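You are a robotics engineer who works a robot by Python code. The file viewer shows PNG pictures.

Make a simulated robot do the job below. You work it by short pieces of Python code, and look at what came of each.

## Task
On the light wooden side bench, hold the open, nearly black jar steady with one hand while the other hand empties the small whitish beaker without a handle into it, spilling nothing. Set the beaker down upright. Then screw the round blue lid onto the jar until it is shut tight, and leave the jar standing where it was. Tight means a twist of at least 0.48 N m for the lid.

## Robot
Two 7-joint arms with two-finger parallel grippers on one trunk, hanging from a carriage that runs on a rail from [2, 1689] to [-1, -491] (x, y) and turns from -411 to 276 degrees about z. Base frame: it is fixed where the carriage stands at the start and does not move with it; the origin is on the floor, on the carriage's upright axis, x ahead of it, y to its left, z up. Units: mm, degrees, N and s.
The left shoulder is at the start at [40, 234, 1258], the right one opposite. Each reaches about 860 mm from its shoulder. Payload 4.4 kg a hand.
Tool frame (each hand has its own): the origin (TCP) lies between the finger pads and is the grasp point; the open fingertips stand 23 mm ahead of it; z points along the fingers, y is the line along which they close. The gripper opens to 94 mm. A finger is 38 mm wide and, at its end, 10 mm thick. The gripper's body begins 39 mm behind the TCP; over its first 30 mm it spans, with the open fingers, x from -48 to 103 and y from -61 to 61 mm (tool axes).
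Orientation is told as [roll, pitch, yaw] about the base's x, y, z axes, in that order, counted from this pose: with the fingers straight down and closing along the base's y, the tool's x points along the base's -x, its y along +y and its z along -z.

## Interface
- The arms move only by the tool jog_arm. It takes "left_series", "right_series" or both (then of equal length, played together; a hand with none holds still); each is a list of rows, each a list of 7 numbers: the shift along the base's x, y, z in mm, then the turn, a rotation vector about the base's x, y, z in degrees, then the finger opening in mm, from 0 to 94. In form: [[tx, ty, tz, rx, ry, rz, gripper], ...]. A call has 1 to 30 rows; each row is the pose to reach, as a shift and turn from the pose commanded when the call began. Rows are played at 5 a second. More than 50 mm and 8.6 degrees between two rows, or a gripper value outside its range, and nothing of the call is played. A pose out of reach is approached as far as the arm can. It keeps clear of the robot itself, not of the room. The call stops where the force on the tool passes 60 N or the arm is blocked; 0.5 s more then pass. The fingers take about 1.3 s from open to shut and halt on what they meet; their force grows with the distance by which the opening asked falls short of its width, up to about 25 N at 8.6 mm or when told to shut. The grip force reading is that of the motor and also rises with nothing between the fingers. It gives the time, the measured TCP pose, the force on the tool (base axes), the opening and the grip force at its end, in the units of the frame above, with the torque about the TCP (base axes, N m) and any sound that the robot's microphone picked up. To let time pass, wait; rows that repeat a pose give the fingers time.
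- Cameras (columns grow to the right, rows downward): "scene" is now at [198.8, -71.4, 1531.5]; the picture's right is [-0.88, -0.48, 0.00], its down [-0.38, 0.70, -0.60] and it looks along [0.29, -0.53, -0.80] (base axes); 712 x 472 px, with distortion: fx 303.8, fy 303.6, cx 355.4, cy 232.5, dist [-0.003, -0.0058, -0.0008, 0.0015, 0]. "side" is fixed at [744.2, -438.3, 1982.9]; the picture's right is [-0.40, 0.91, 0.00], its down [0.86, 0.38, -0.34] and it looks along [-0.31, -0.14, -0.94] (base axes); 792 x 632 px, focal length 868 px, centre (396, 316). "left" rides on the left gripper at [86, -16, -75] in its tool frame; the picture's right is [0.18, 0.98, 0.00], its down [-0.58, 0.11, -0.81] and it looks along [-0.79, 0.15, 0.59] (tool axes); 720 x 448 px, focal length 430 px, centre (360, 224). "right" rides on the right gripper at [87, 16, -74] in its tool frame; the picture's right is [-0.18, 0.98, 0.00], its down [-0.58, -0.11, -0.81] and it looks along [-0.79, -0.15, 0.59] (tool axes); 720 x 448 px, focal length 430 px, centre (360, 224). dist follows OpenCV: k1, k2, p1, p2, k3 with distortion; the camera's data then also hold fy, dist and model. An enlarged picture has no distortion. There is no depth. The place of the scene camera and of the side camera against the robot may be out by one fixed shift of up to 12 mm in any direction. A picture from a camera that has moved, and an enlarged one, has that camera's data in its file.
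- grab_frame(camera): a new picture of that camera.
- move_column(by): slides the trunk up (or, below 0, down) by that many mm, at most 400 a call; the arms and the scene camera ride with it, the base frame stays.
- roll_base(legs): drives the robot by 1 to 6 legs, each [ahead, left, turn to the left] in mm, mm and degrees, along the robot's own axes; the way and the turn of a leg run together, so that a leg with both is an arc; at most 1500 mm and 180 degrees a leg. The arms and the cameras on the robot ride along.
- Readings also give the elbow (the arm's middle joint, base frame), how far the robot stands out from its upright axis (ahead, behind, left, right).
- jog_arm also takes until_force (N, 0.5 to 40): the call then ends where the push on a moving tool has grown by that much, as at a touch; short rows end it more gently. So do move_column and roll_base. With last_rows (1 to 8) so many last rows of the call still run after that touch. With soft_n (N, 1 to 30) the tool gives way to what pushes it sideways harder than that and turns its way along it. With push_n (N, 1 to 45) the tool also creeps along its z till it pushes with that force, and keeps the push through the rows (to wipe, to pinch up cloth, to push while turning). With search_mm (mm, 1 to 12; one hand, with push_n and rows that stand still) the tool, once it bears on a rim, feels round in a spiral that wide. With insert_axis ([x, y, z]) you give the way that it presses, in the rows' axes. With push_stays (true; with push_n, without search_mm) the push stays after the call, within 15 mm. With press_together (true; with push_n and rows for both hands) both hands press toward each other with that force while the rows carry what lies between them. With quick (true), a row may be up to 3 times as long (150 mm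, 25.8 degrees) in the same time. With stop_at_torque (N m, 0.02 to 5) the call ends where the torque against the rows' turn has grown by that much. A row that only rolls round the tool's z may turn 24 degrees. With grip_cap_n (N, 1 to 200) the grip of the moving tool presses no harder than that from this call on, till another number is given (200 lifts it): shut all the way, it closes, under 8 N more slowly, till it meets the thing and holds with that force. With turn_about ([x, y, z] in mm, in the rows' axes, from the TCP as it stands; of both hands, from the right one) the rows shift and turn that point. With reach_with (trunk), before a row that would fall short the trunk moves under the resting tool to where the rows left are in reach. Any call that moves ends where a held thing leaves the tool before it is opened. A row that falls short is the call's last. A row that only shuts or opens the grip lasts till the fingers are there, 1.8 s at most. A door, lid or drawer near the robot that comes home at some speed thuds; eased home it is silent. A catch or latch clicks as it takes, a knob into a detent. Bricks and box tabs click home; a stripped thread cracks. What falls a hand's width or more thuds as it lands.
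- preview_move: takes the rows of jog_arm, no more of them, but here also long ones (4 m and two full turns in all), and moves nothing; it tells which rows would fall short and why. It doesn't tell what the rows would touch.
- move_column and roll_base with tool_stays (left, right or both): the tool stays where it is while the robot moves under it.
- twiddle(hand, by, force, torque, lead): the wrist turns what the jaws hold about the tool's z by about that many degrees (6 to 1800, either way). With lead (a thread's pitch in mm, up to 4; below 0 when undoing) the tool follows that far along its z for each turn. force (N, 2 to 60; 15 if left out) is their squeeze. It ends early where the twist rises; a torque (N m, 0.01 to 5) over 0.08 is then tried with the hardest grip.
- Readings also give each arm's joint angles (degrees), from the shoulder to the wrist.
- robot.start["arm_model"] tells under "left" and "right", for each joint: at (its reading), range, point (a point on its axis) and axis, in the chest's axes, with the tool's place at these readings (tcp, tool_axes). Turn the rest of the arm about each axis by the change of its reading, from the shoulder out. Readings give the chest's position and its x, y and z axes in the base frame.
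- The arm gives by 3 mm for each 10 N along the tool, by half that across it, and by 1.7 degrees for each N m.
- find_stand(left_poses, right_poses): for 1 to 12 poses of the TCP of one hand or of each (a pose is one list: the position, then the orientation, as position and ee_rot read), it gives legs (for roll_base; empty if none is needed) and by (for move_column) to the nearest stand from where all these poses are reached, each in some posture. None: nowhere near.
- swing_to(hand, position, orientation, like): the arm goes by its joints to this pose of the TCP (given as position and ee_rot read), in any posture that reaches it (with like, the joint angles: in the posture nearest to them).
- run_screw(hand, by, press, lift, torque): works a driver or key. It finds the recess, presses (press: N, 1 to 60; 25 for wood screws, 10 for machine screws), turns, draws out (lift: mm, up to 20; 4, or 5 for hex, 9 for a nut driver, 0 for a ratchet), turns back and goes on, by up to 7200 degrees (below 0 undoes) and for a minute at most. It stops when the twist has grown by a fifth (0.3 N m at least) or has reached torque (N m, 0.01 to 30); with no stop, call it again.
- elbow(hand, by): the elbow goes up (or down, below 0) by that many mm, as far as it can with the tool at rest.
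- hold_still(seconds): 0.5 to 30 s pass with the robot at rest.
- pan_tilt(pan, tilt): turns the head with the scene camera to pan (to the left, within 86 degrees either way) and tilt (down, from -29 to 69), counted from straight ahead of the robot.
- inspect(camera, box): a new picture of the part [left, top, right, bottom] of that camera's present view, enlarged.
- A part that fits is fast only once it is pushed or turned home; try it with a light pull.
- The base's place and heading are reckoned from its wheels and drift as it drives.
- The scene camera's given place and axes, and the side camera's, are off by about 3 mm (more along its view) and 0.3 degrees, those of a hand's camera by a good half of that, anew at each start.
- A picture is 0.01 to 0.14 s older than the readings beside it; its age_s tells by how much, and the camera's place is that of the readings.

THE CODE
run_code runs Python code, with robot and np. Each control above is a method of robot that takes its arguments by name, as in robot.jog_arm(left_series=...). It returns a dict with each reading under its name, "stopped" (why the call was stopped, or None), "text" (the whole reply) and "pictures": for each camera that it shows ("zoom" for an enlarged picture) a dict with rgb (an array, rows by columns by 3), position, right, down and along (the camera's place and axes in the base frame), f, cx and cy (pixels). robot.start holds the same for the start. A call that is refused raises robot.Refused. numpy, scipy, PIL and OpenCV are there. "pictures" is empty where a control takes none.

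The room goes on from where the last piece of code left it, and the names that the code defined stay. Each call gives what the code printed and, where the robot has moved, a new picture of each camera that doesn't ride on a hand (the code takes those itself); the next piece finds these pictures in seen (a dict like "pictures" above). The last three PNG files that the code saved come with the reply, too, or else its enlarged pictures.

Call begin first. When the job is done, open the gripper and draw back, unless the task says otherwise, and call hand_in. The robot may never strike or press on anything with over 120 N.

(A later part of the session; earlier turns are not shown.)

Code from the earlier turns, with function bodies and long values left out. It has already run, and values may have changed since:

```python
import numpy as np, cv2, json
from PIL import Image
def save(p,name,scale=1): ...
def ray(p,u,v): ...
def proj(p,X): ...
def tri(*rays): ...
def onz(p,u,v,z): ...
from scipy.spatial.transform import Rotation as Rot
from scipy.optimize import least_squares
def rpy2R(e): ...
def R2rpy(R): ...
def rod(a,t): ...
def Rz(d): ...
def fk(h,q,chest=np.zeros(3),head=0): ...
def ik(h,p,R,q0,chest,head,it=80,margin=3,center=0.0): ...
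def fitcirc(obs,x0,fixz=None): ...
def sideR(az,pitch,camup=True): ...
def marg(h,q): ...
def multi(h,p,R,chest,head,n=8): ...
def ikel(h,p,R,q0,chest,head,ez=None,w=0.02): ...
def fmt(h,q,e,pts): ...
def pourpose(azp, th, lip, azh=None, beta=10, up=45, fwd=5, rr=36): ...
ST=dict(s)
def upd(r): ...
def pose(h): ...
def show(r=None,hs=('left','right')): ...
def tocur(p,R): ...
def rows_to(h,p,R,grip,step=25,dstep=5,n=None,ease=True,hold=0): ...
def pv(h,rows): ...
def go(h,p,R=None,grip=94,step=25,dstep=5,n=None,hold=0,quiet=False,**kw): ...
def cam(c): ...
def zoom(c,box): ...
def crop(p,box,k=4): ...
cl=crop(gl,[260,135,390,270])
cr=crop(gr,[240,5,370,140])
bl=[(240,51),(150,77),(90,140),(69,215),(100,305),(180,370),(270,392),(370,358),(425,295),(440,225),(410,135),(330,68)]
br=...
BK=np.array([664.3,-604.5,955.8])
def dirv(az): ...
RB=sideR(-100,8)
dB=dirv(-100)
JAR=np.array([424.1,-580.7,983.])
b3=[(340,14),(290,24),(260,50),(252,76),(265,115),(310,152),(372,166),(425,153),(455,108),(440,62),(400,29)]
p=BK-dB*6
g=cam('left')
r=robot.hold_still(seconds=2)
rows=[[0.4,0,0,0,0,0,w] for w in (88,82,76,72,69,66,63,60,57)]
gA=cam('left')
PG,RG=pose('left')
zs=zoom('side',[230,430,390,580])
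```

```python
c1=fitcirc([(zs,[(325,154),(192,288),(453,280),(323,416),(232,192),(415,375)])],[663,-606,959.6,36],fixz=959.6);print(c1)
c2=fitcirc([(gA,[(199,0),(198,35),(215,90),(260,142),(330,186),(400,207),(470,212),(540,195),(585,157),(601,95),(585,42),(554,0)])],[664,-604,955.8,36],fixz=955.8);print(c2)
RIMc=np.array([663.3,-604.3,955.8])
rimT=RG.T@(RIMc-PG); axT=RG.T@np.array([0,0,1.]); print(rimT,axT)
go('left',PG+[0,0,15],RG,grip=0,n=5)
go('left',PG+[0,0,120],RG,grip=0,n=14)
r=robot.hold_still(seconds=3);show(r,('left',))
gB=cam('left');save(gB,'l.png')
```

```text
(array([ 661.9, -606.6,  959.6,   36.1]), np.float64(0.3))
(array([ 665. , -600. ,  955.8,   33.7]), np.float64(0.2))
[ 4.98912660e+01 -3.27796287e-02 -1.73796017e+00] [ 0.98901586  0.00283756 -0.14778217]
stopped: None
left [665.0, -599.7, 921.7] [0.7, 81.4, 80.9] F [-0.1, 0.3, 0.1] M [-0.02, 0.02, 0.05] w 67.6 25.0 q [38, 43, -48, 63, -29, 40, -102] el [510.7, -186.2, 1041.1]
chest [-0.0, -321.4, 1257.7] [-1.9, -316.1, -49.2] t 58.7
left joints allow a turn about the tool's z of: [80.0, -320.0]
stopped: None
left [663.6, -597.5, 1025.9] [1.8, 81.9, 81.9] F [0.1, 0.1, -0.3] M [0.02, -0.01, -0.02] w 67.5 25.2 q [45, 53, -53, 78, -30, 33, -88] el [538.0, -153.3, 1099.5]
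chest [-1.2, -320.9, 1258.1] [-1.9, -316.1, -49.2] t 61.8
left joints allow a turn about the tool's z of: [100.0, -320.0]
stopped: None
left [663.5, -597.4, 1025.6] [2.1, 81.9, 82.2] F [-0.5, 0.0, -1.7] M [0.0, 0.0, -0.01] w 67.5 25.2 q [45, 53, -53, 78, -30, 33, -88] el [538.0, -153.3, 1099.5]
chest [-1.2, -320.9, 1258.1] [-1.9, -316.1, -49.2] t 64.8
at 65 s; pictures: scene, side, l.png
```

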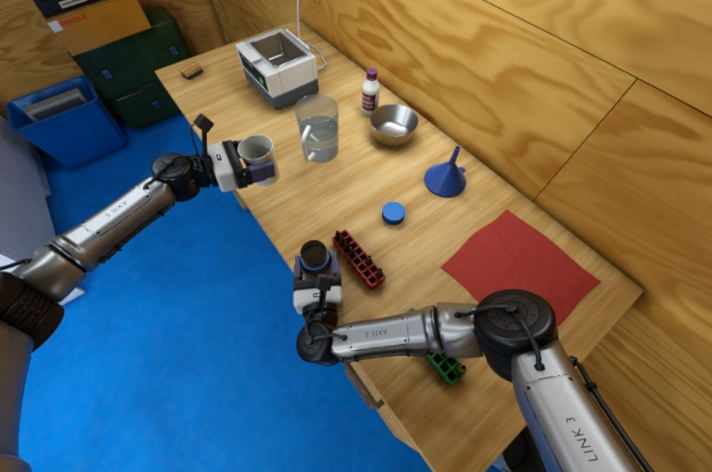

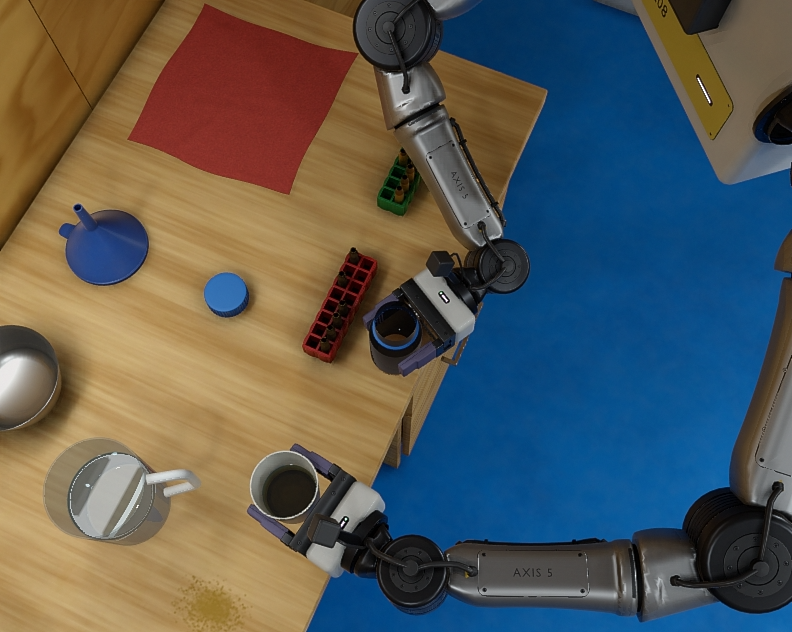

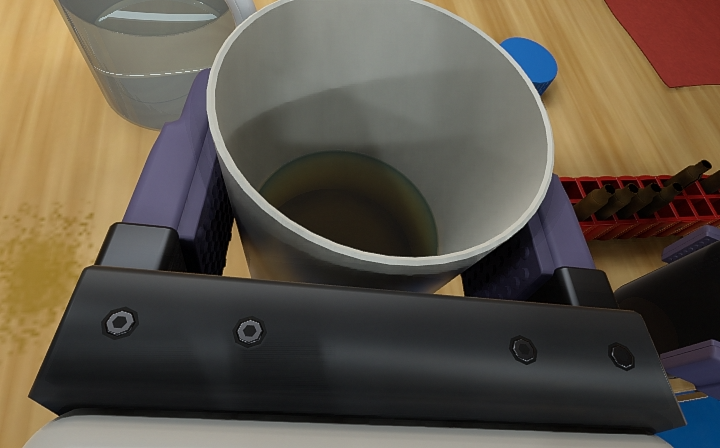

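```python
r=robot.hold_still(seconds=5);show(r,('left',))
gC=cam('left')
print('diff',np.abs(gC['rgb'].astype(float)-gB['rgb']).mean())
def circ3(c,n,r,N=180):
    n=n/np.linalg.norm(n);a=np.cross(n,[0,1.,0.3]);a/=np.linalg.norm(a);b=np.cross(n,a);t=np.linspace(0,2*np.pi,N)
    return c+r*(np.outer(np.cos(t),a)+np.outer(np.sin(t),b))
def fit3(obs,c0,n0,r,tilt=True):
    n0=np.array(n0,float);a=np.cross(n0,[0,1.,0.3]);a/=np.linalg.norm(a);b=np.cross(n0,a)
    def res(x):
        n=n0+(x[3]*a+x[4]*b if tilt else 0);n=n/np.linalg.norm(n);out=[]
        for p,uvs in obs:
            for u,v in uvs:
                o,d=ray(p,u,v);X=o+d*((x[:3]-o)@n)/(d@n);out.append(np.linalg.norm(X-x[:3])-r)
        return np.r_[out,x[3:]*0.5]
    o=least_squares(res,np.r_[c0,0,0]);x=o.x;n=n0+(x[3]*a+x[4]*b if tilt else 0)
    return x[:3],n/np.linalg.norm(n),np.abs(o.fun).max()
ptsA=[(199,0),(198,35),(215,90),(260,142),(330,186),(400,207),(470,212),(540,195),(585,157),(601,95),(585,42),(554,0)]
ptsB=[(280,0),(235,30),(212,66),(206,100),(218,155),(255,205),(320,246),(400,266),(470,257),(525,222),(553,165),(545,110),(505,52),(460,18),(420,0)]
P,R=pose('left')
for nm,g_,pts,P_,R_ in (('A',gA,ptsA,PG,RG),('B',gB,ptsB,P,R)):
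    for t in (False,True):
        c,n,e=fit3([(g_,pts)],P_+R_@rimT,R_@axT,35.8,t);print(nm,(R_.T@(c-P_)).round(1),(R_.T@n).round(3),n.round(3),round(e,2))
zs=zoom('side',[220,420,380,570]);save(zs,'a.png')
zc=zoom('scene',[200,115,310,200]);save(zc,'b.png');save(gC,'l.png')
```

```text
stopped: None
left [663.5, -597.4, 1025.6] [2.1, 81.9, 82.2] F [0.6, 0.2, -1.1] M [-0.01, 0.0, 0.0] w 67.5 25.1 q [45, 53, -53, 78, -30, 33, -88] el [538.0, -153.3, 1099.5]
chest [-1.2, -320.9, 1258.1] [-1.9, -316.1, -49.2] t 69.8
diff 3.102192873677249
A [46.9 -0.  -2. ] [ 0.989  0.003 -0.148] [ 0. -0.  1.] 0.17
A [46.9 -0.  -1.9] [ 0.989  0.001 -0.147] [ 0.002 -0.001  1.   ] 0.16
B [32.3 -1.9 -1.7] [ 0.989  0.003 -0.148] [0.004 0.007 1.   ] 0.2
B [32.2 -1.9 -1.6] [ 0.989 -0.001 -0.15 ] [0.008 0.008 1.   ] 0.17
at 70 s; pictures: scene, side, a.png, b.png, l.png
```

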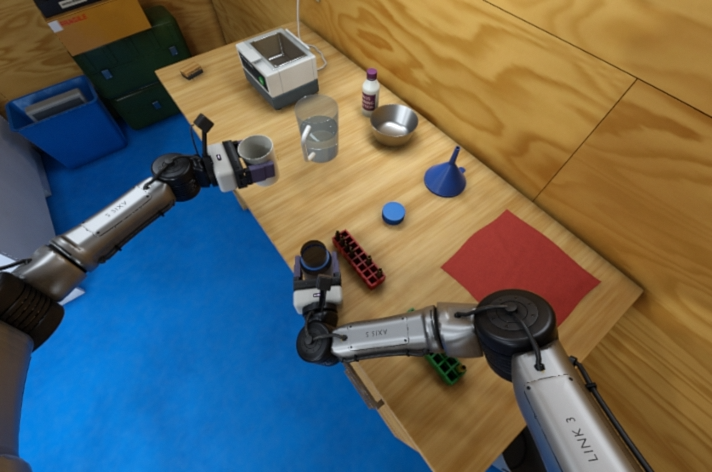

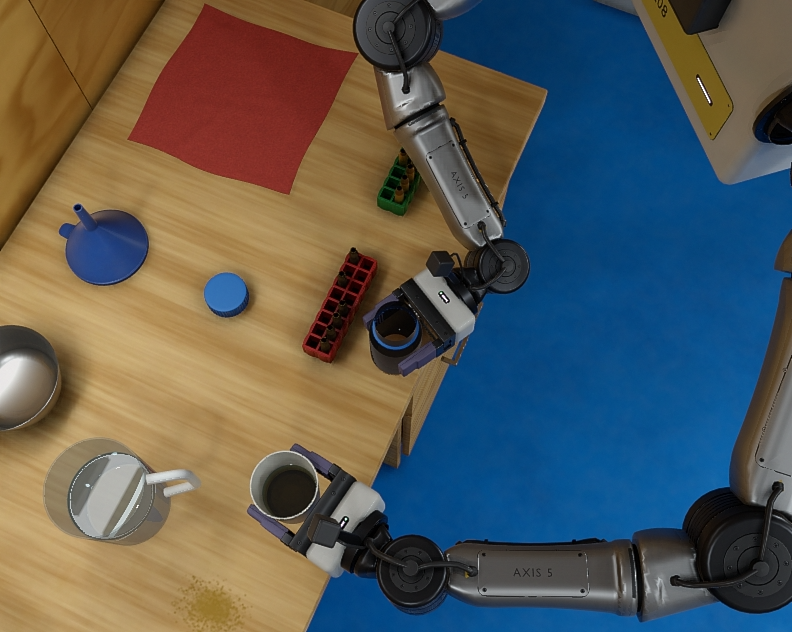

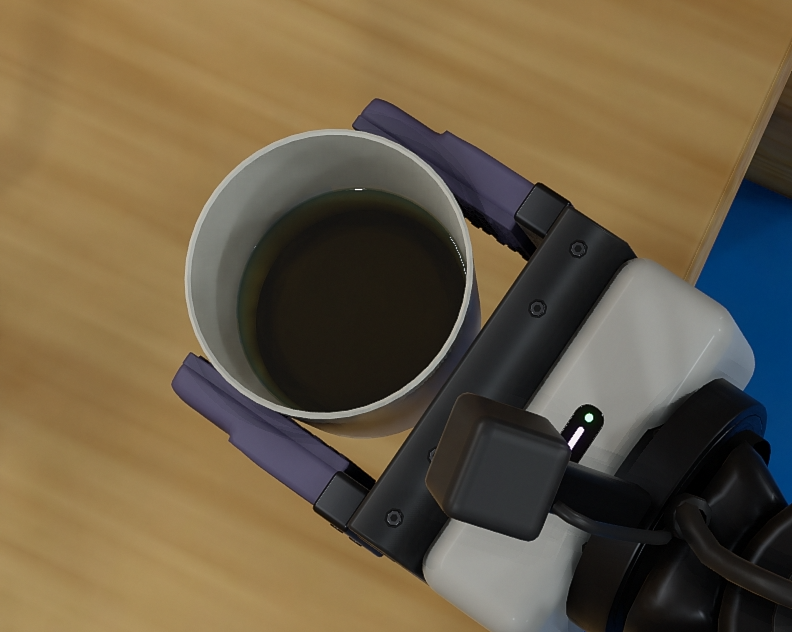

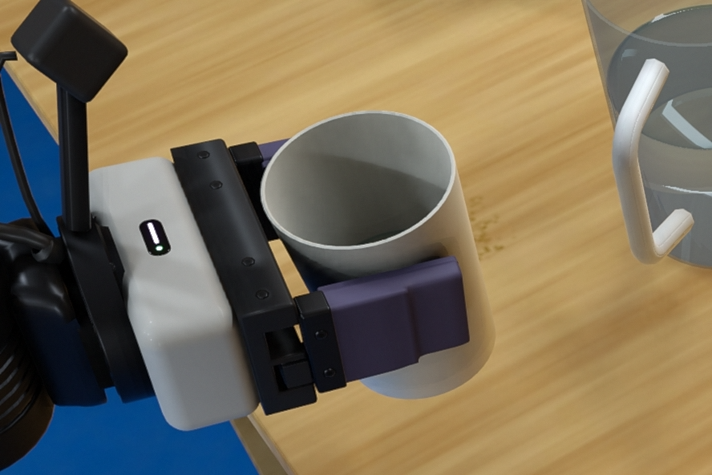

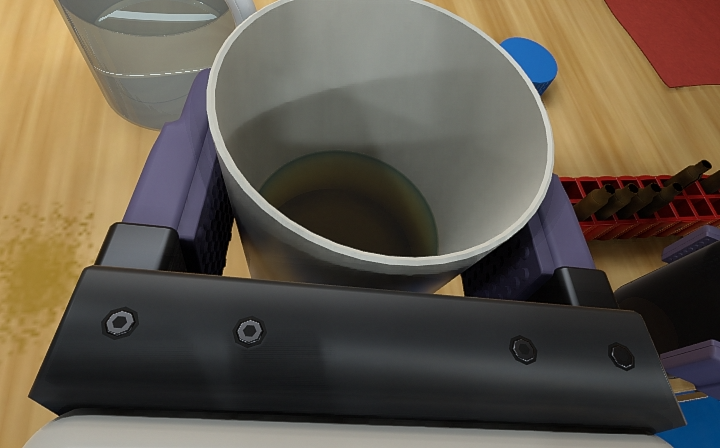

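```python
def edgepts(p,c,n,r,w=7,mode='max'):
    # refine outer rim points along image normals by the strongest gradient
    im=cv2.GaussianBlur(np.asarray(p['rgb']).astype(np.float32),(0,0),1.0)
    uv=proj(p,circ3(c,n,r,73))[:-1];cc=proj(p,c)[0];out=[]
    for i,q in enumerate(uv):
        t=uv[(i+1)%len(uv)]-uv[i-1];nn=np.array([t[1],-t[0]]);nn/=np.linalg.norm(nn)
        if nn@(q-cc)<0: nn=-nn
        ss=np.arange(-w,w+.01,.25);xy=q+ss[:,None]*nn
        if xy[:,0].min()<1 or xy[:,1].min()<1 or xy[:,0].max()>im.shape[1]-2 or xy[:,1].max()>im.shape[0]-2: continue
        v=cv2.remap(im,xy[:,0].astype(np.float32)[None],xy[:,1].astype(np.float32)[None],cv2.INTER_LINEAR)[0]
        gd=np.gradient(v[:,2]);k=np.argmin(gd)
        out.append(tuple(xy[k]))
    return out
pts=[(335,129),(186,272),(474,272),(328,419),(232,165),(430,372),(226,372),(428,170)]
P,R=pose('left')
off=np.array([1.4,1.5,-3.8])
for z in (1058,1062,1066):
    c,e=fitcirc([(zs,pts)],[662,-605,z,36],fixz=z);print(c,e,(R.T@(c[:3]+off-P)).round(1))
c,n,e=fit3([(zs,pts),(zc,[(370,110),(261,190),(456,165),(350,249)])],[662,-605,1062],[0,0,1],36,False);print(c,e,(R.T@(c+off-P)).round(1))
# finger tips seen from the side camera
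for y in (33.75,-33.75):
    print(proj(zs,P+R@np.array([19,y,23])-off).round())
print(rimT)
```

```text
[ 661.2 -604.6 1058.    36. ] 1.1 [29.1  0.1  1.7]
[ 661.6 -603.9 1062.    35.8] 1.1 [33.  -0.2  0.4]
[ 662.  -603.1 1066.    35.7] 1.1 [36.8 -0.4 -1. ]
[ 661.90860582 -603.1913572  1064.93029115] 1.2967236841039096 [35.8 -0.4 -0.8]
[[351. 127.]]
[[193. 347.]]
[ 4.98912660e+01 -3.27796287e-02 -1.73796017e+00]
at 70 s; pictures: none, as the robot has not moved
```

```python
rimT=np.array([35.4,-0.7,-1.0])
# volume kept vs tilt
hh=np.linspace(0.25,91.75,184);xx=np.linspace(-35,35,281)
H,X=np.meshgrid(hh,xx,indexing='ij');rin=34.4-(34.4-30)*H/92
W=2*np.sqrt(np.maximum(rin**2-X**2,0))*0.5*0.25/1000
print('liquid ml',[(d,round(W[H>92-d].sum())) for d in (28,32,36,42)])
for th in range(40,92,4):
    t=np.radians(th);print(th,round(W[(-H*np.cos(t)-(X-34.4)*np.sin(t))<0].sum(),1),end='; ')
def rimfit(g,P,R,rT=None):
    c0=P+R@(np.array([32.3,-1.9,-1.7]) if rT is None else rT)
    pts=edgepts(g,c0,R@axT,35.8,w=9)
    c,n,e=fit3([(g,pts)],c0,R@axT,35.8,True)
    return (R.T@(c-P)).round(1),(R.T@n).round(3),round(e,1),len(pts)
print()
P,R=pose('left');print(rimfit(gC,P,R))
Rt=rod(np.cross([0,0,1.],dirv(-100)),np.radians(35))@RG
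go('left',P,Rt,grip=0,n=20)
r=robot.hold_still(seconds=3);show(r,('left',))
gD=cam('left');save(gD,'l.png');print(rimfit(gD,*pose('left')))
```

```text
liquid ml [(28, 83), (32, 95), (36, 108), (42, 127)]
40 199.0; 44 184.7; 48 168.7; 52 150.4; 56 129.1; 60 106.3; 64 84.3; 68 63.8; 72 45.3; 76 28.9; 80 15.1; 84 4.6; 88 0.0; 
(array([32.5, -1.8, -1.6]), array([ 0.989,  0.004, -0.15 ]), np.float64(0.2), 57)
stopped: None
left [664.3, -598.9, 1025.5] [0.4, 46.2, 80.4] F [1.0, -0.9, -1.2] M [-0.04, 0.01, 0.03] w 67.5 25.2 q [78, 55, -92, 81, -65, 38, -41] el [576.0, -184.4, 1209.5]
chest [-0.5, -321.3, 1258.7] [-1.9, -316.1, -49.2] t 74.0
left joints allow a turn about the tool's z of: [130.0, -260.0]
stopped: None
left [664.5, -598.6, 1025.6] [0.3, 46.2, 80.3] F [0.0, 0.1, -1.7] M [-0.03, -0.01, -0.01] w 67.5 25.2 q [78, 55, -92, 81, -65, 38, -41] el [576.0, -184.4, 1209.5]
chest [-0.5, -321.3, 1258.7] [-1.9, -316.1, -49.2] t 77.0
(array([31.7, -1.2, -0.9]), array([ 0.978,  0.02 , -0.206]), np.float64(3.9), 58)
at 77 s; pictures: scene, side, l.png
```

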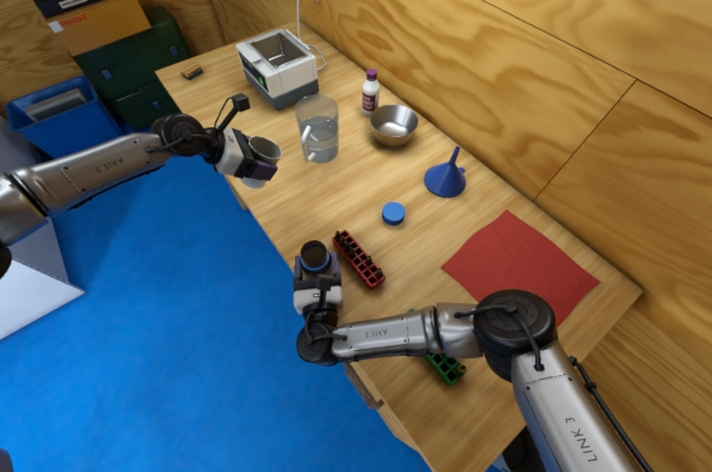

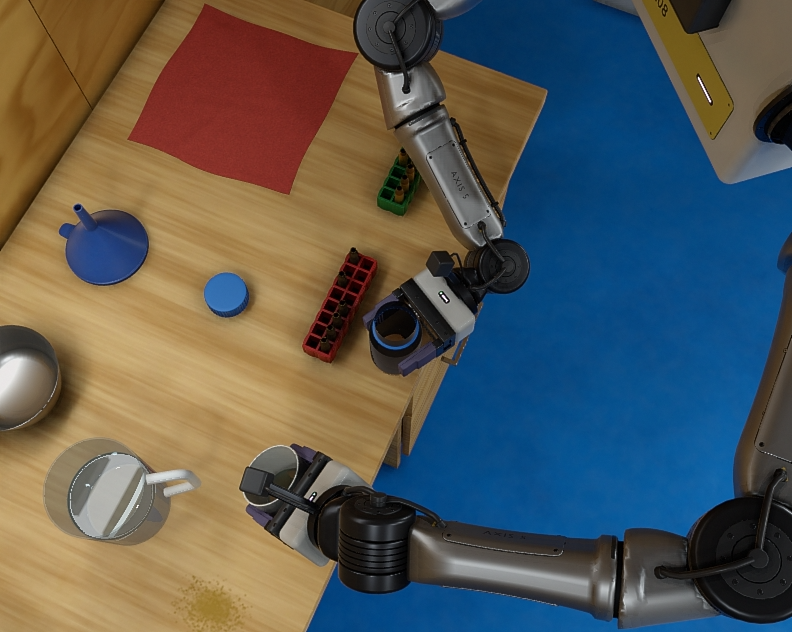

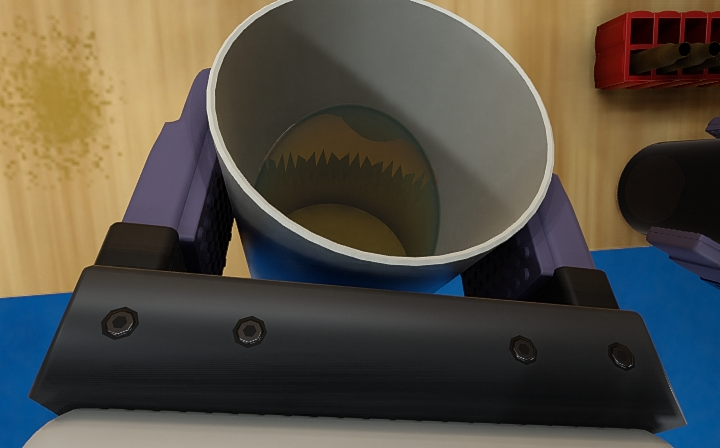

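```python
def rimfit(g,P,R):
    c0=P+R@np.array([32.5,-1.8,-1.6]);n0=R@axT
    pts=edgepts(g,c0,n0,35.8,w=9);allp=list(pts)
    for it in range(4):
        c,n,e=fit3([(g,pts)],c0,n0,35.8,True)
        d=[]
        for u,v in allp:
            o,dd=ray(g,u,v);X=o+dd*((c-o)@n)/(dd@n);d.append(abs(np.linalg.norm(X-c)-35.8))
        d=np.array(d);pts=[p for p,k in zip(allp,d) if k<max(0.3,np.percentile(d,75))]
    return (R.T@(c-P)).round(1),(R.T@n).round(3),round(e,1),len(pts)
print(rimfit(gD,*pose('left')))
AZP=-145;dp=dirv(AZP)
fT=np.array([-axT[2],0,axT[0]]);fT/=np.linalg.norm(fT)
lipT=rimT+35.8*fT;print(lipT)
Rup=Rz(AZP+100)@RG
print('upright axis',Rup@axT,'fwd',Rup@fT)
def ppose(th,s=None,h=None):
    if s is None: s=np.interp(th,[35,45,54,120],[22,13,7,7])
    if h is None: h=np.interp(th,[35,45,54,60,70,80,90,120],[45,29,19,16,13,11.5,11,11])
    R=rod(np.cross([0,0,1.],dp),np.radians(th))@Rup
    return JAR-dp*s+np.array([0,0,h])-R@lipT,R
def prow(ths,off=np.zeros(3),grip=0):
    P0,R_=pose('left');rows=[]
    for th in ths:
        p,R=ppose(th);rows.append([*(p+off-P0).tolist(),*np.degrees(Rot.from_matrix(R@R_.T).as_rotvec()).tolist(),grip])
    return rows
p,R=ppose(35,s=60,h=70);print(p)
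print(pv('left',rows_to('left',p,R,0,n=28)))
r=go('left',p,R,grip=0,n=28);print(r['pictures'].keys())
print(pv('left',prow(np.linspace(35,112,28))))
g=cam('left');save(g,'l.png');print(rimfit(g,*pose('left')))
```

```text
(array([31.4, -0.1,  0.1]), array([ 0.976,  0.004, -0.22 ]), np.float64(1.3), 42)
[40.69062304 -0.7        34.40691045]
upright axis [-1.72704465e-17 -5.65005336e-18  1.00000000e+00] fwd [-8.18028471e-01 -5.75177729e-01 -1.13174337e-17]
[ 516.13164996 -515.18679356 1047.16759393]
every row is in reach
stopped: None
left [515.4, -516.4, 1048.2] [-0.3, 46.5, 34.8] F [0.3, 0.6, -1.0] M [0.0, 0.07, 0.01] w 67.5 24.8 q [75, 64, -86, 102, -54, 61, -73] el [569.6, -126.8, 1212.1]
chest [-0.5, -321.4, 1258.6] [-1.9, -316.1, -49.2] t 83.0
left joints allow a turn about the tool's z of: [100.0, -270.0]
dict_keys([])
every row is in reach
(array([32.6,  0.1, -1. ]), array([ 0.98 ,  0.029, -0.196]), np.float64(1.3), 42)
at 83 s; pictures: scene, side, l.png
```

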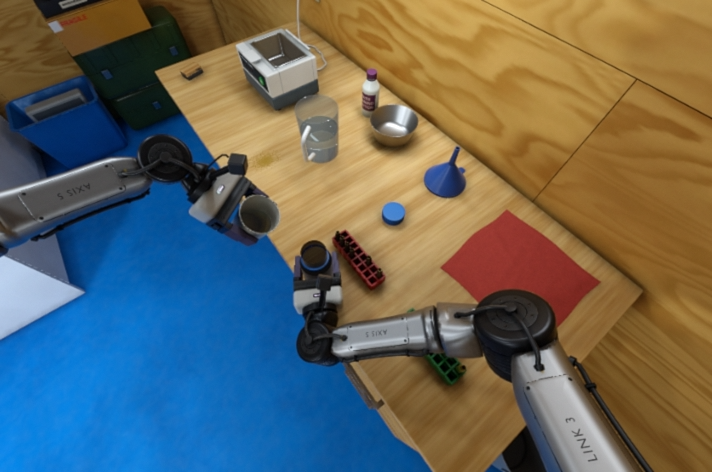

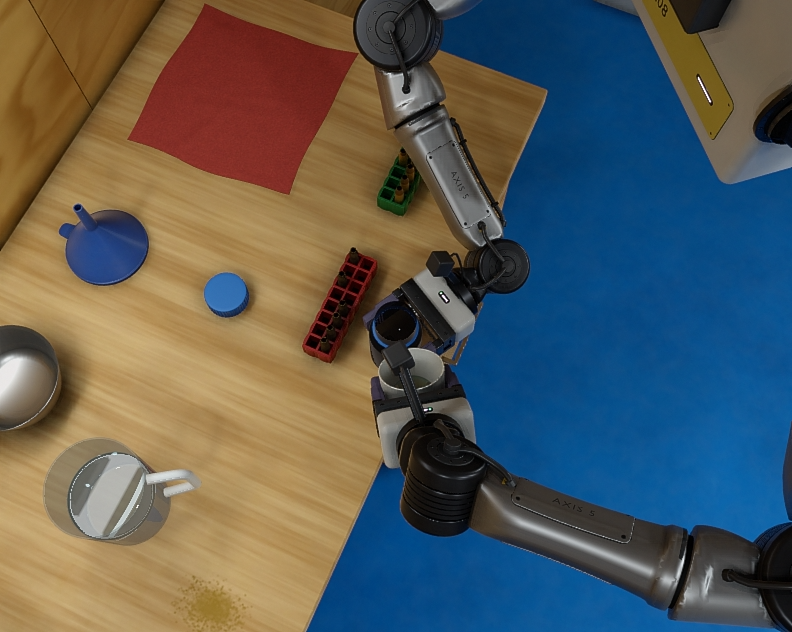

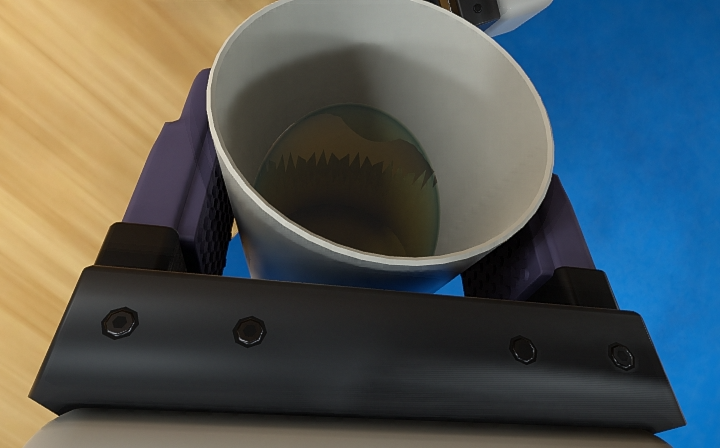

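```python
p,R=ppose(35)
go('left',p,R,grip=0,n=12,quiet=True)
t=np.linspace(0,1,16)[1:];ths=35+15*(3*t**2-2*t**3)
show(robot.jog_arm(left_series=prow(ths)))
robot.pan_tilt(pan=16,tilt=62)
P,R=pose('left');lip=P+R@lipT;print('lip',lip,'want',ppose(50)[0]+ppose(50)[1]@lipT,'axis',R@axT)
sc=cam('scene');uv=proj(sc,JAR+[0,0,20])[0]
zc=zoom('scene',[uv[0]-65,uv[1]-45,uv[0]+55,uv[1]+35]);zs=zoom('side',[330,275,470,387])
def overlay(p,name,items):
    im=np.ascontiguousarray(np.asarray(p['rgb']).astype(np.uint8)).copy()
    for X,col in items:
        for u,v in proj(p,X): cv2.circle(im,(int(round(u)),int(round(v))),1,col,-1)
    Image.fromarray(im).save(name)
def items(o):
    P,R=pose('left')
    return [(circ3(JAR-o,np.array([0,0,1.]),26,36),(0,255,0)),(circ3(P+R@rimT-o,R@axT,35.8,36),(255,0,0))]
overlay(zc,'a.png',items(off));overlay(zs,'b.png',items(off))
g=cam('left');save(g,'l.png')
```

```text
stopped: None
left [475.2, -543.8, 1015.1] [-0.1, 31.4, 35.2] F [-0.2, 0.1, -0.7] M [-0.02, -0.02, 0.01] w 67.5 24.5 q [81, 57, -96, 108, -74, 58, -53] el [575.9, -179.0, 1218.7]
right [422.2, -578.1, 913.7] [0.8, 87.1, 150.8] F [0.9, -0.7, -0.3] M [-0.05, -0.01, 0.03] w 66.7 24.9 q [63, -3, -118, 88, -28, -85, -65] el [94.6, -720.3, 1071.0]
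chest [-0.2, -322.1, 1256.6] [-1.9, -316.1, -49.2] t 88.9
left joints allow a turn about the tool's z of: [120.0, -250.0]
lip [ 432.6095702  -574.7743724  1006.93324822] want [ 432.01846976 -575.15542778 1006.44444444] axis [-0.62868323 -0.43969906  0.64142196]
at 90 s; pictures: scene, side, a.png, b.png, l.png
```

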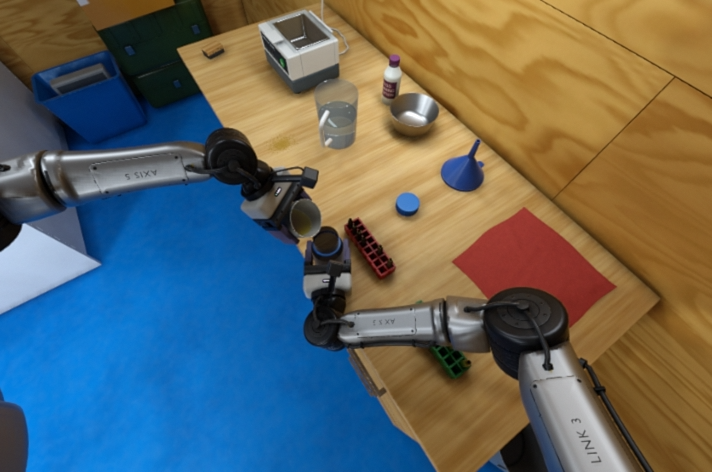

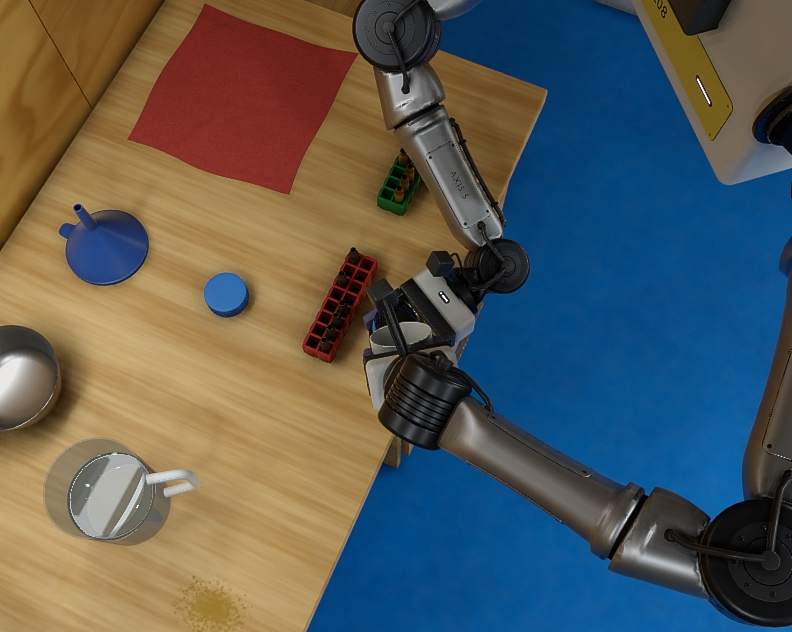

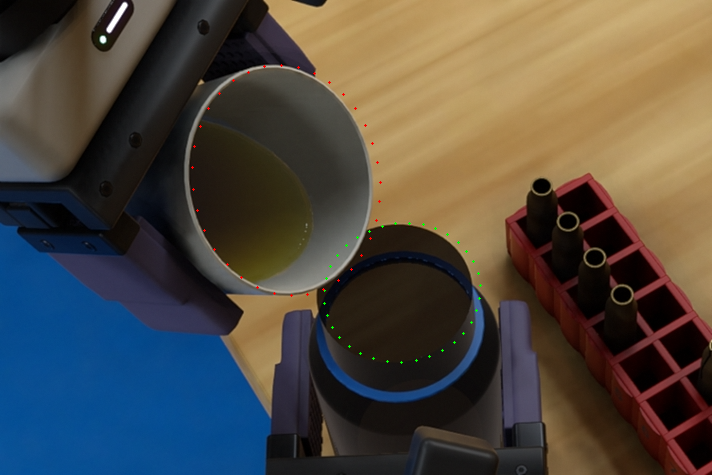

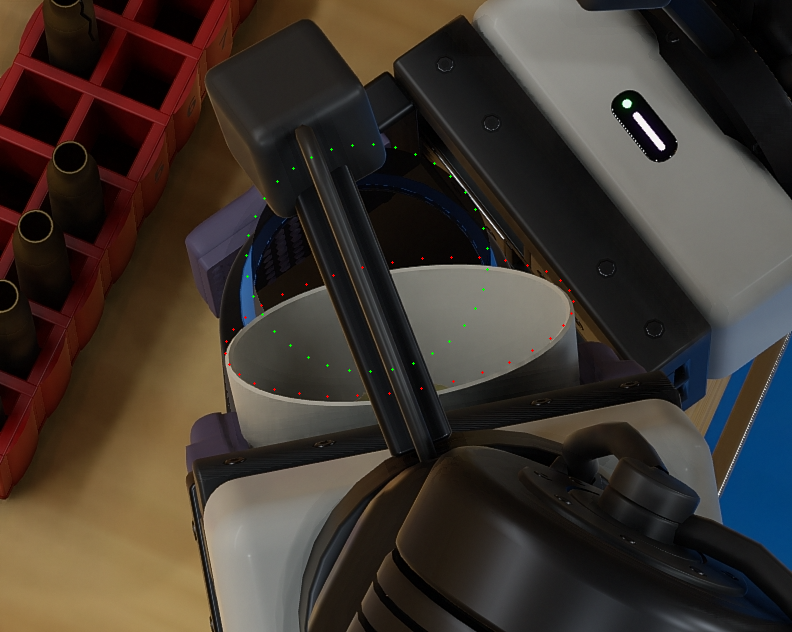

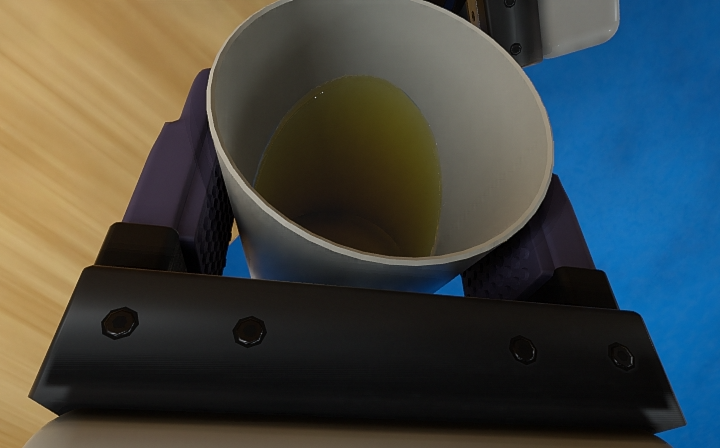

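```python
o2=dp*1.5
box=[uv[0]-65,uv[1]-45,uv[0]+55,uv[1]+35]
shots=[]
for ths in (np.r_[np.linspace(50,60,9)[1:],np.linspace(60,70,23)[1:]],np.linspace(70,88,31)[1:],np.linspace(88,110,21)[1:]):
    r=robot.jog_arm(left_series=prow(ths,o2));upd(r)
    shots.append(zoom('scene',box))
    P,R=pose('left');print(r['clock'],r['stopped'],'lip-jar',(P+R@lipT-JAR).round(1),'tilt',np.degrees(np.arccos((R@axT)[2])).round(1),ST['left_ft_force'],ST['left_width'],ST['right_ft_force'],np.round(ST['left_joint angles']))
    if r['stopped']: break
show(robot.hold_still(seconds=3))
shots.append(zoom('scene',box))
a=[np.asarray(x['rgb']).astype(np.uint8) for x in shots]
while len(a)<4:a.append(a[-1])
Image.fromarray(np.vstack([np.hstack(a[:2]),np.hstack(a[2:4])])).save('a.png')
g=cam('left');save(g,'l.png');g=cam('right');save(g,'r.png')
```

```text
96.6 None lip-jar [ 3.7  3.8 11.7] tilt 70.1 [-0.6, 0.4, -1.0] 67.5 [-0.5, -0.7, 0.7] [  89.   50. -102.  111.  -89.   69.  -36.]
103.5 None lip-jar [ 6.4  2.3 12.4] tilt 88.2 [1.0, 0.8, -0.5] 67.1 [-1.0, -0.4, 0.3] [  96.   41. -108.  112.  -94.   82.  -25.]
108.4 None lip-jar [5.7 2.1 9.5] tilt 109.7 [0.6, -0.1, -0.3] 67.1 [-0.3, 1.1, 0.2] [  99.   30. -113.  110.  -97.   97.  -16.]
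stopped: None
left [444.9, -566.5, 1041.7] [-0.1, -28.2, 35.3] F [1.2, 1.0, -0.3] M [-0.01, -0.01, 0.02] w 67.1 24.8 q [99, 29, -113, 110, -97, 97, -16] el [541.7, -347.2, 1298.5]
right [422.3, -578.0, 913.7] [0.8, 87.2, 150.8] F [-0.6, -0.1, -0.9] M [-0.05, -0.03, -0.01] w 67.1 24.9 q [63, -3, -118, 88, -29, -85, -66] el [96.3, -723.1, 1073.3]
chest [-1.5, -321.5, 1257.6] [-1.9, -316.1, -49.2] t 112.0
at 112 s; pictures: scene, side, a.png, l.png, r.png
```

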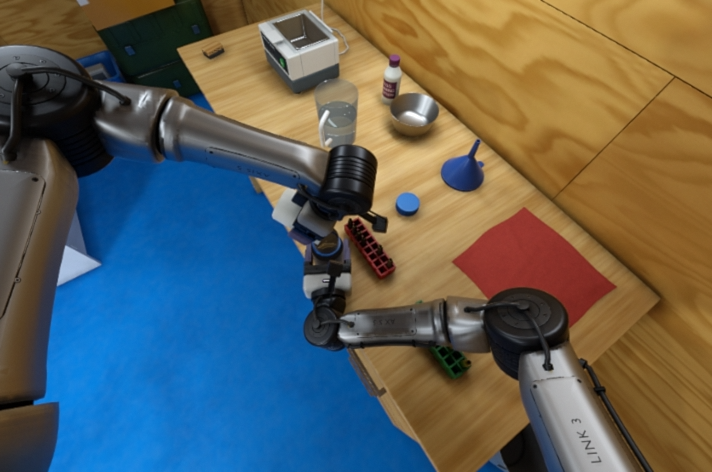

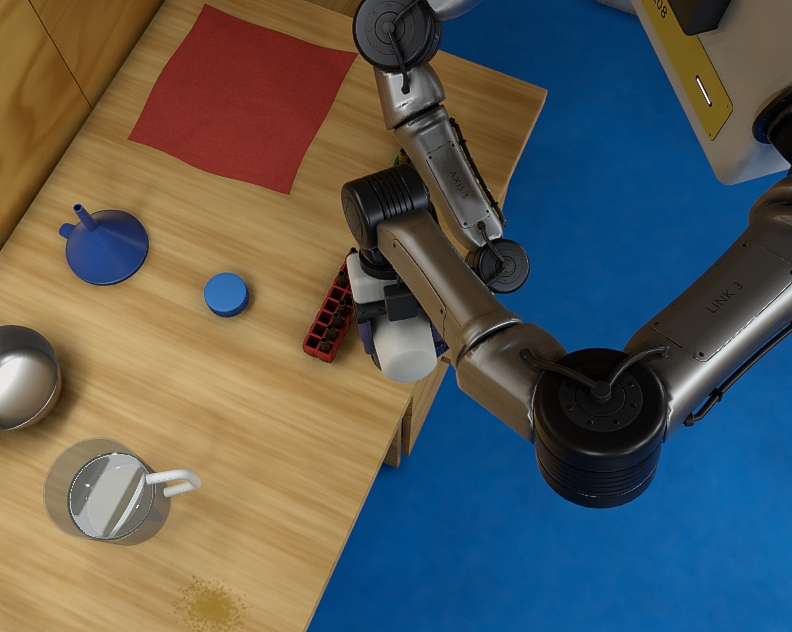

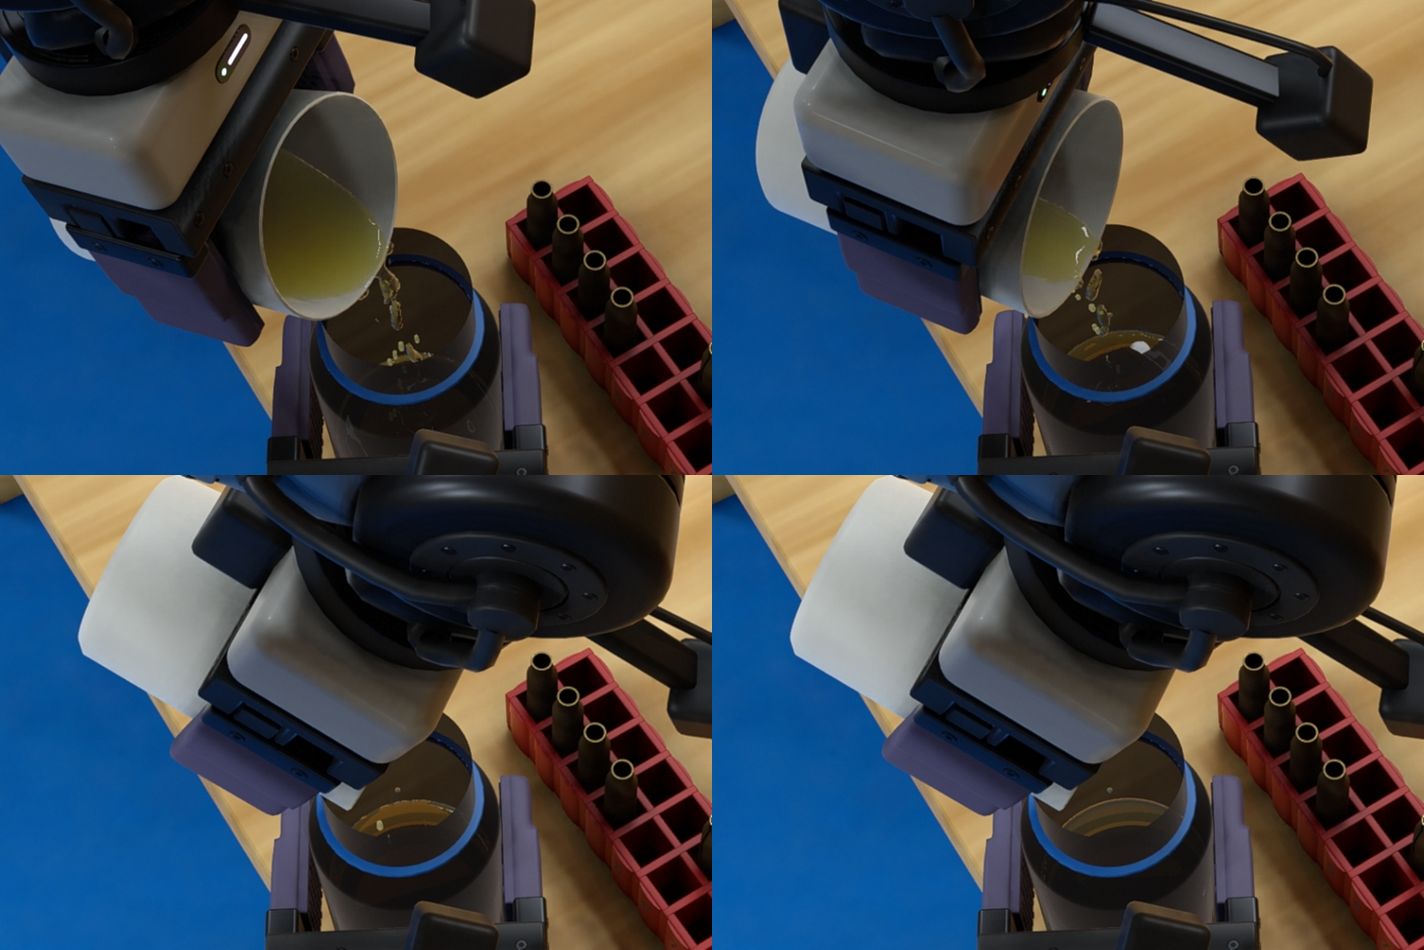

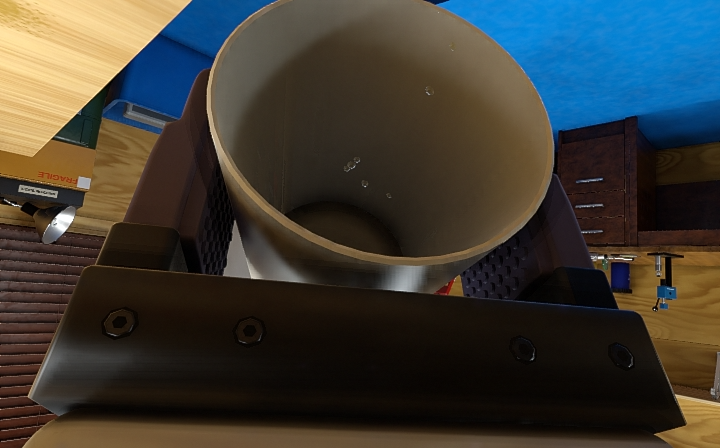

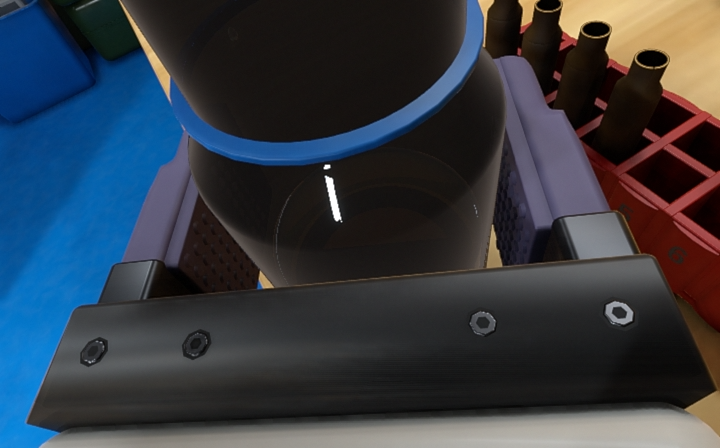

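```python
rows=prow(np.linspace(110,120,11)[1:],o2+[0,0,1]);print(pv('left',rows))
show(robot.jog_arm(left_series=rows),('left',))
upd(robot.hold_still(seconds=8))
g=cam('left');save(g,'l.png');save(zoom('scene',box),'a.png')
t=np.linspace(0,1,31)[1:];ths=120-75*(3*t**2-2*t**3)
show(robot.jog_arm(left_series=prow(ths,o2+[0,0,3])))
save(zoom('scene',box),'b.png')
```

```text
every row is in reach
stopped: None
left [435.6, -571.2, 1046.6] [-0.1, -38.7, 35.1] F [0.2, -0.3, -0.4] M [0.02, -0.03, 0.02] w 67.1 25.0 q [103, 22, -120, 108, -94, 100, -12] el [520.4, -391.2, 1322.3]
chest [-0.3, -321.2, 1255.3] [-1.8, -316.1, -49.2] t 114.9
left joints allow a turn about the tool's z of: [160.0, -180.0]
stopped: None
left [475.7, -543.5, 1020.5] [0.1, 36.7, 35.2] F [-0.9, -0.8, -0.8] M [0.03, -0.02, 0.01] w 67.1 25.0 q [82, 58, -98, 107, -67, 54, -59] el [577.4, -168.8, 1228.1]
right [422.4, -578.0, 913.7] [0.3, 87.1, 150.4] F [0.4, 1.5, 0.9] M [-0.06, -0.03, 0.0] w 67.1 25.1 q [62, -3, -119, 87, -29, -84, -65] el [95.4, -721.7, 1078.3]
chest [-0.8, -321.0, 1264.1] [-1.9, -316.1, -49.2] t 129.5
left joints allow a turn about the tool's z of: [110.0, -260.0]
at 130 s; pictures: scene, side, l.png, a.png, b.png
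```

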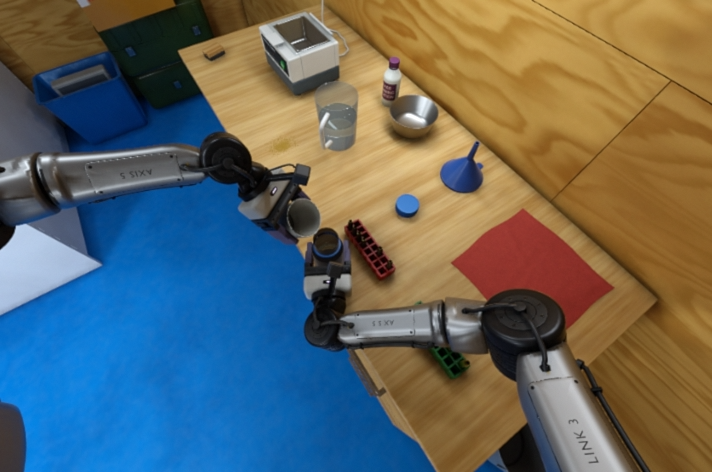

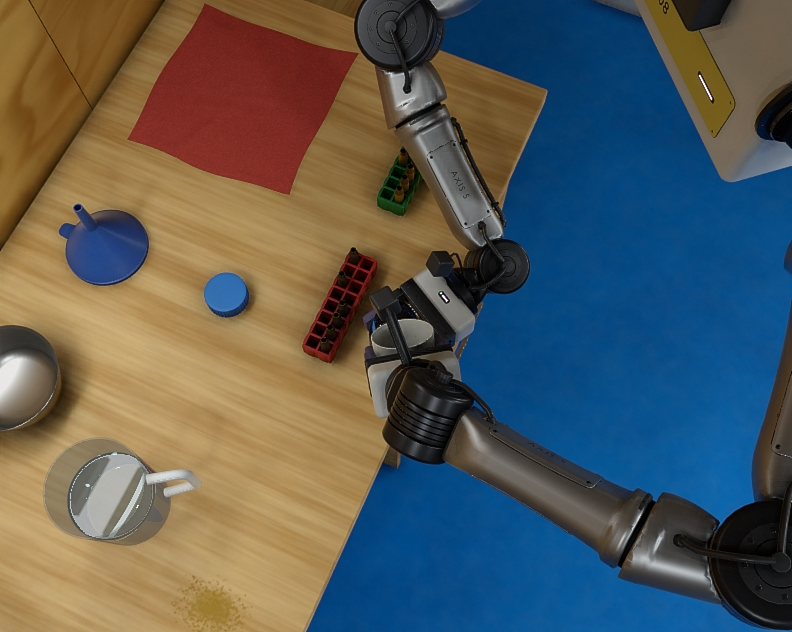

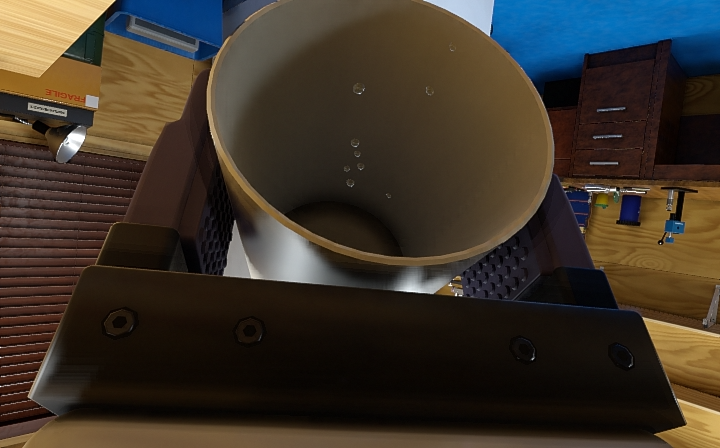

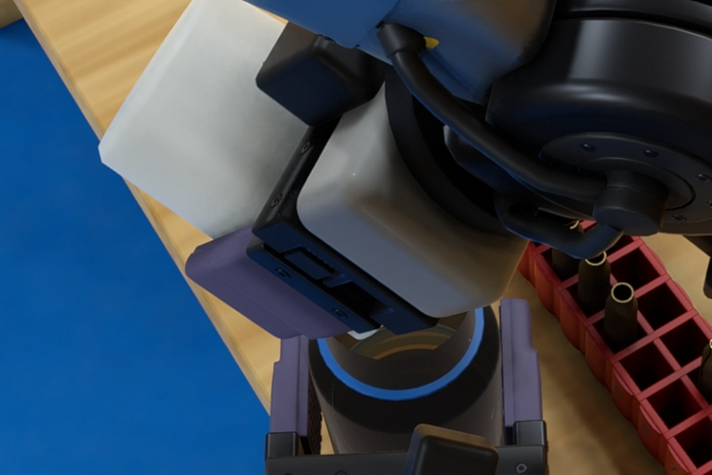

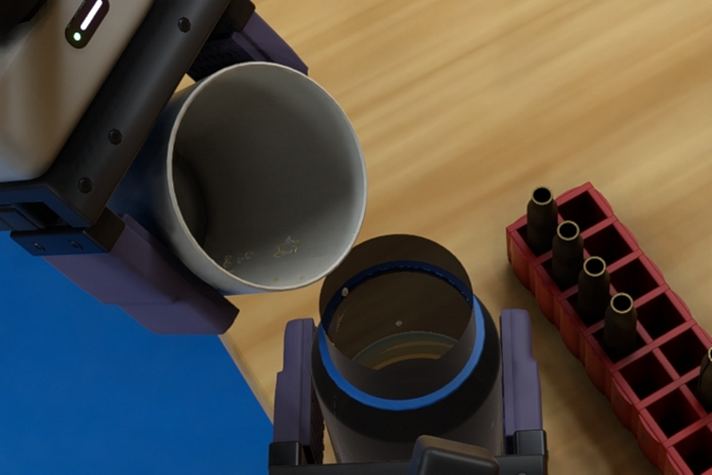

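```python
p,R=ppose(30,s=70,h=70)
go('left',p,R,grip=0,n=12,quiet=True)
go('left',PG+[0,0,90],RG,grip=0,n=24,quiet=True)
go('left',PG+[0,0,24],RG,grip=0,n=10)
P,R=pose('left');print('axis',R@axT)
r=go('left',PG+[0,0,8],RG,grip=0,n=16,until_force=3)
show(robot.hold_still(seconds=1.5),('left',))
g=cam('left');save(g,'l.png');save(zoom('scene',[230,130,340,215]),'a.png')
```

```text
stopped: None
left [662.1, -598.5, 930.2] [0.1, 81.4, 80.2] F [0.0, 0.5, -0.5] M [0.01, -0.01, -0.02] w 67.1 25.0 q [44, 47, -63, 64, -11, 37, -112] el [524.6, -183.1, 1079.5]
chest [-1.7, -320.7, 1265.0] [-1.9, -316.1, -49.2] t 140.3
left joints allow a turn about the tool's z of: [80.0, -320.0]
axis [-0.00284285 -0.00130272  0.99999511]
stopped: stopped in row 11 (left hand): the force on the tool changed by as much as was asked; the commanded pose now lies on the row's line, as far along as the tool got
left [662.8, -597.8, 921.2] [0.2, 81.3, 80.5] F [-0.1, -0.6, 0.1] M [0.03, 0.03, -0.01] w 67.1 24.6 q [44, 46, -62, 62, -11, 38, -113] el [525.4, -188.3, 1074.3]
chest [-1.6, -320.7, 1264.9] [-1.9, -316.1, -49.2] t 143.1
left joints allow a turn about the tool's z of: [80.0, -320.0] | stopped in row 11 (left hand): the force on the tool changed by as much as was asked; the commanded pose now lies on the row's line, as far along as the tool got
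stopped: None
left [663.7, -597.0, 920.2] [0.2, 81.3, 80.5] F [-0.4, 0.6, 0.5] M [-0.01, 0.02, 0.01] w 67.1 25.3 q [44, 46, -62, 62, -11, 38, -113] el [528.2, -187.5, 1074.2]
chest [-1.6, -320.7, 1265.0] [-1.9, -316.1, -49.2] t 144.6
at 145 s; pictures: scene, side, l.png, a.png
```

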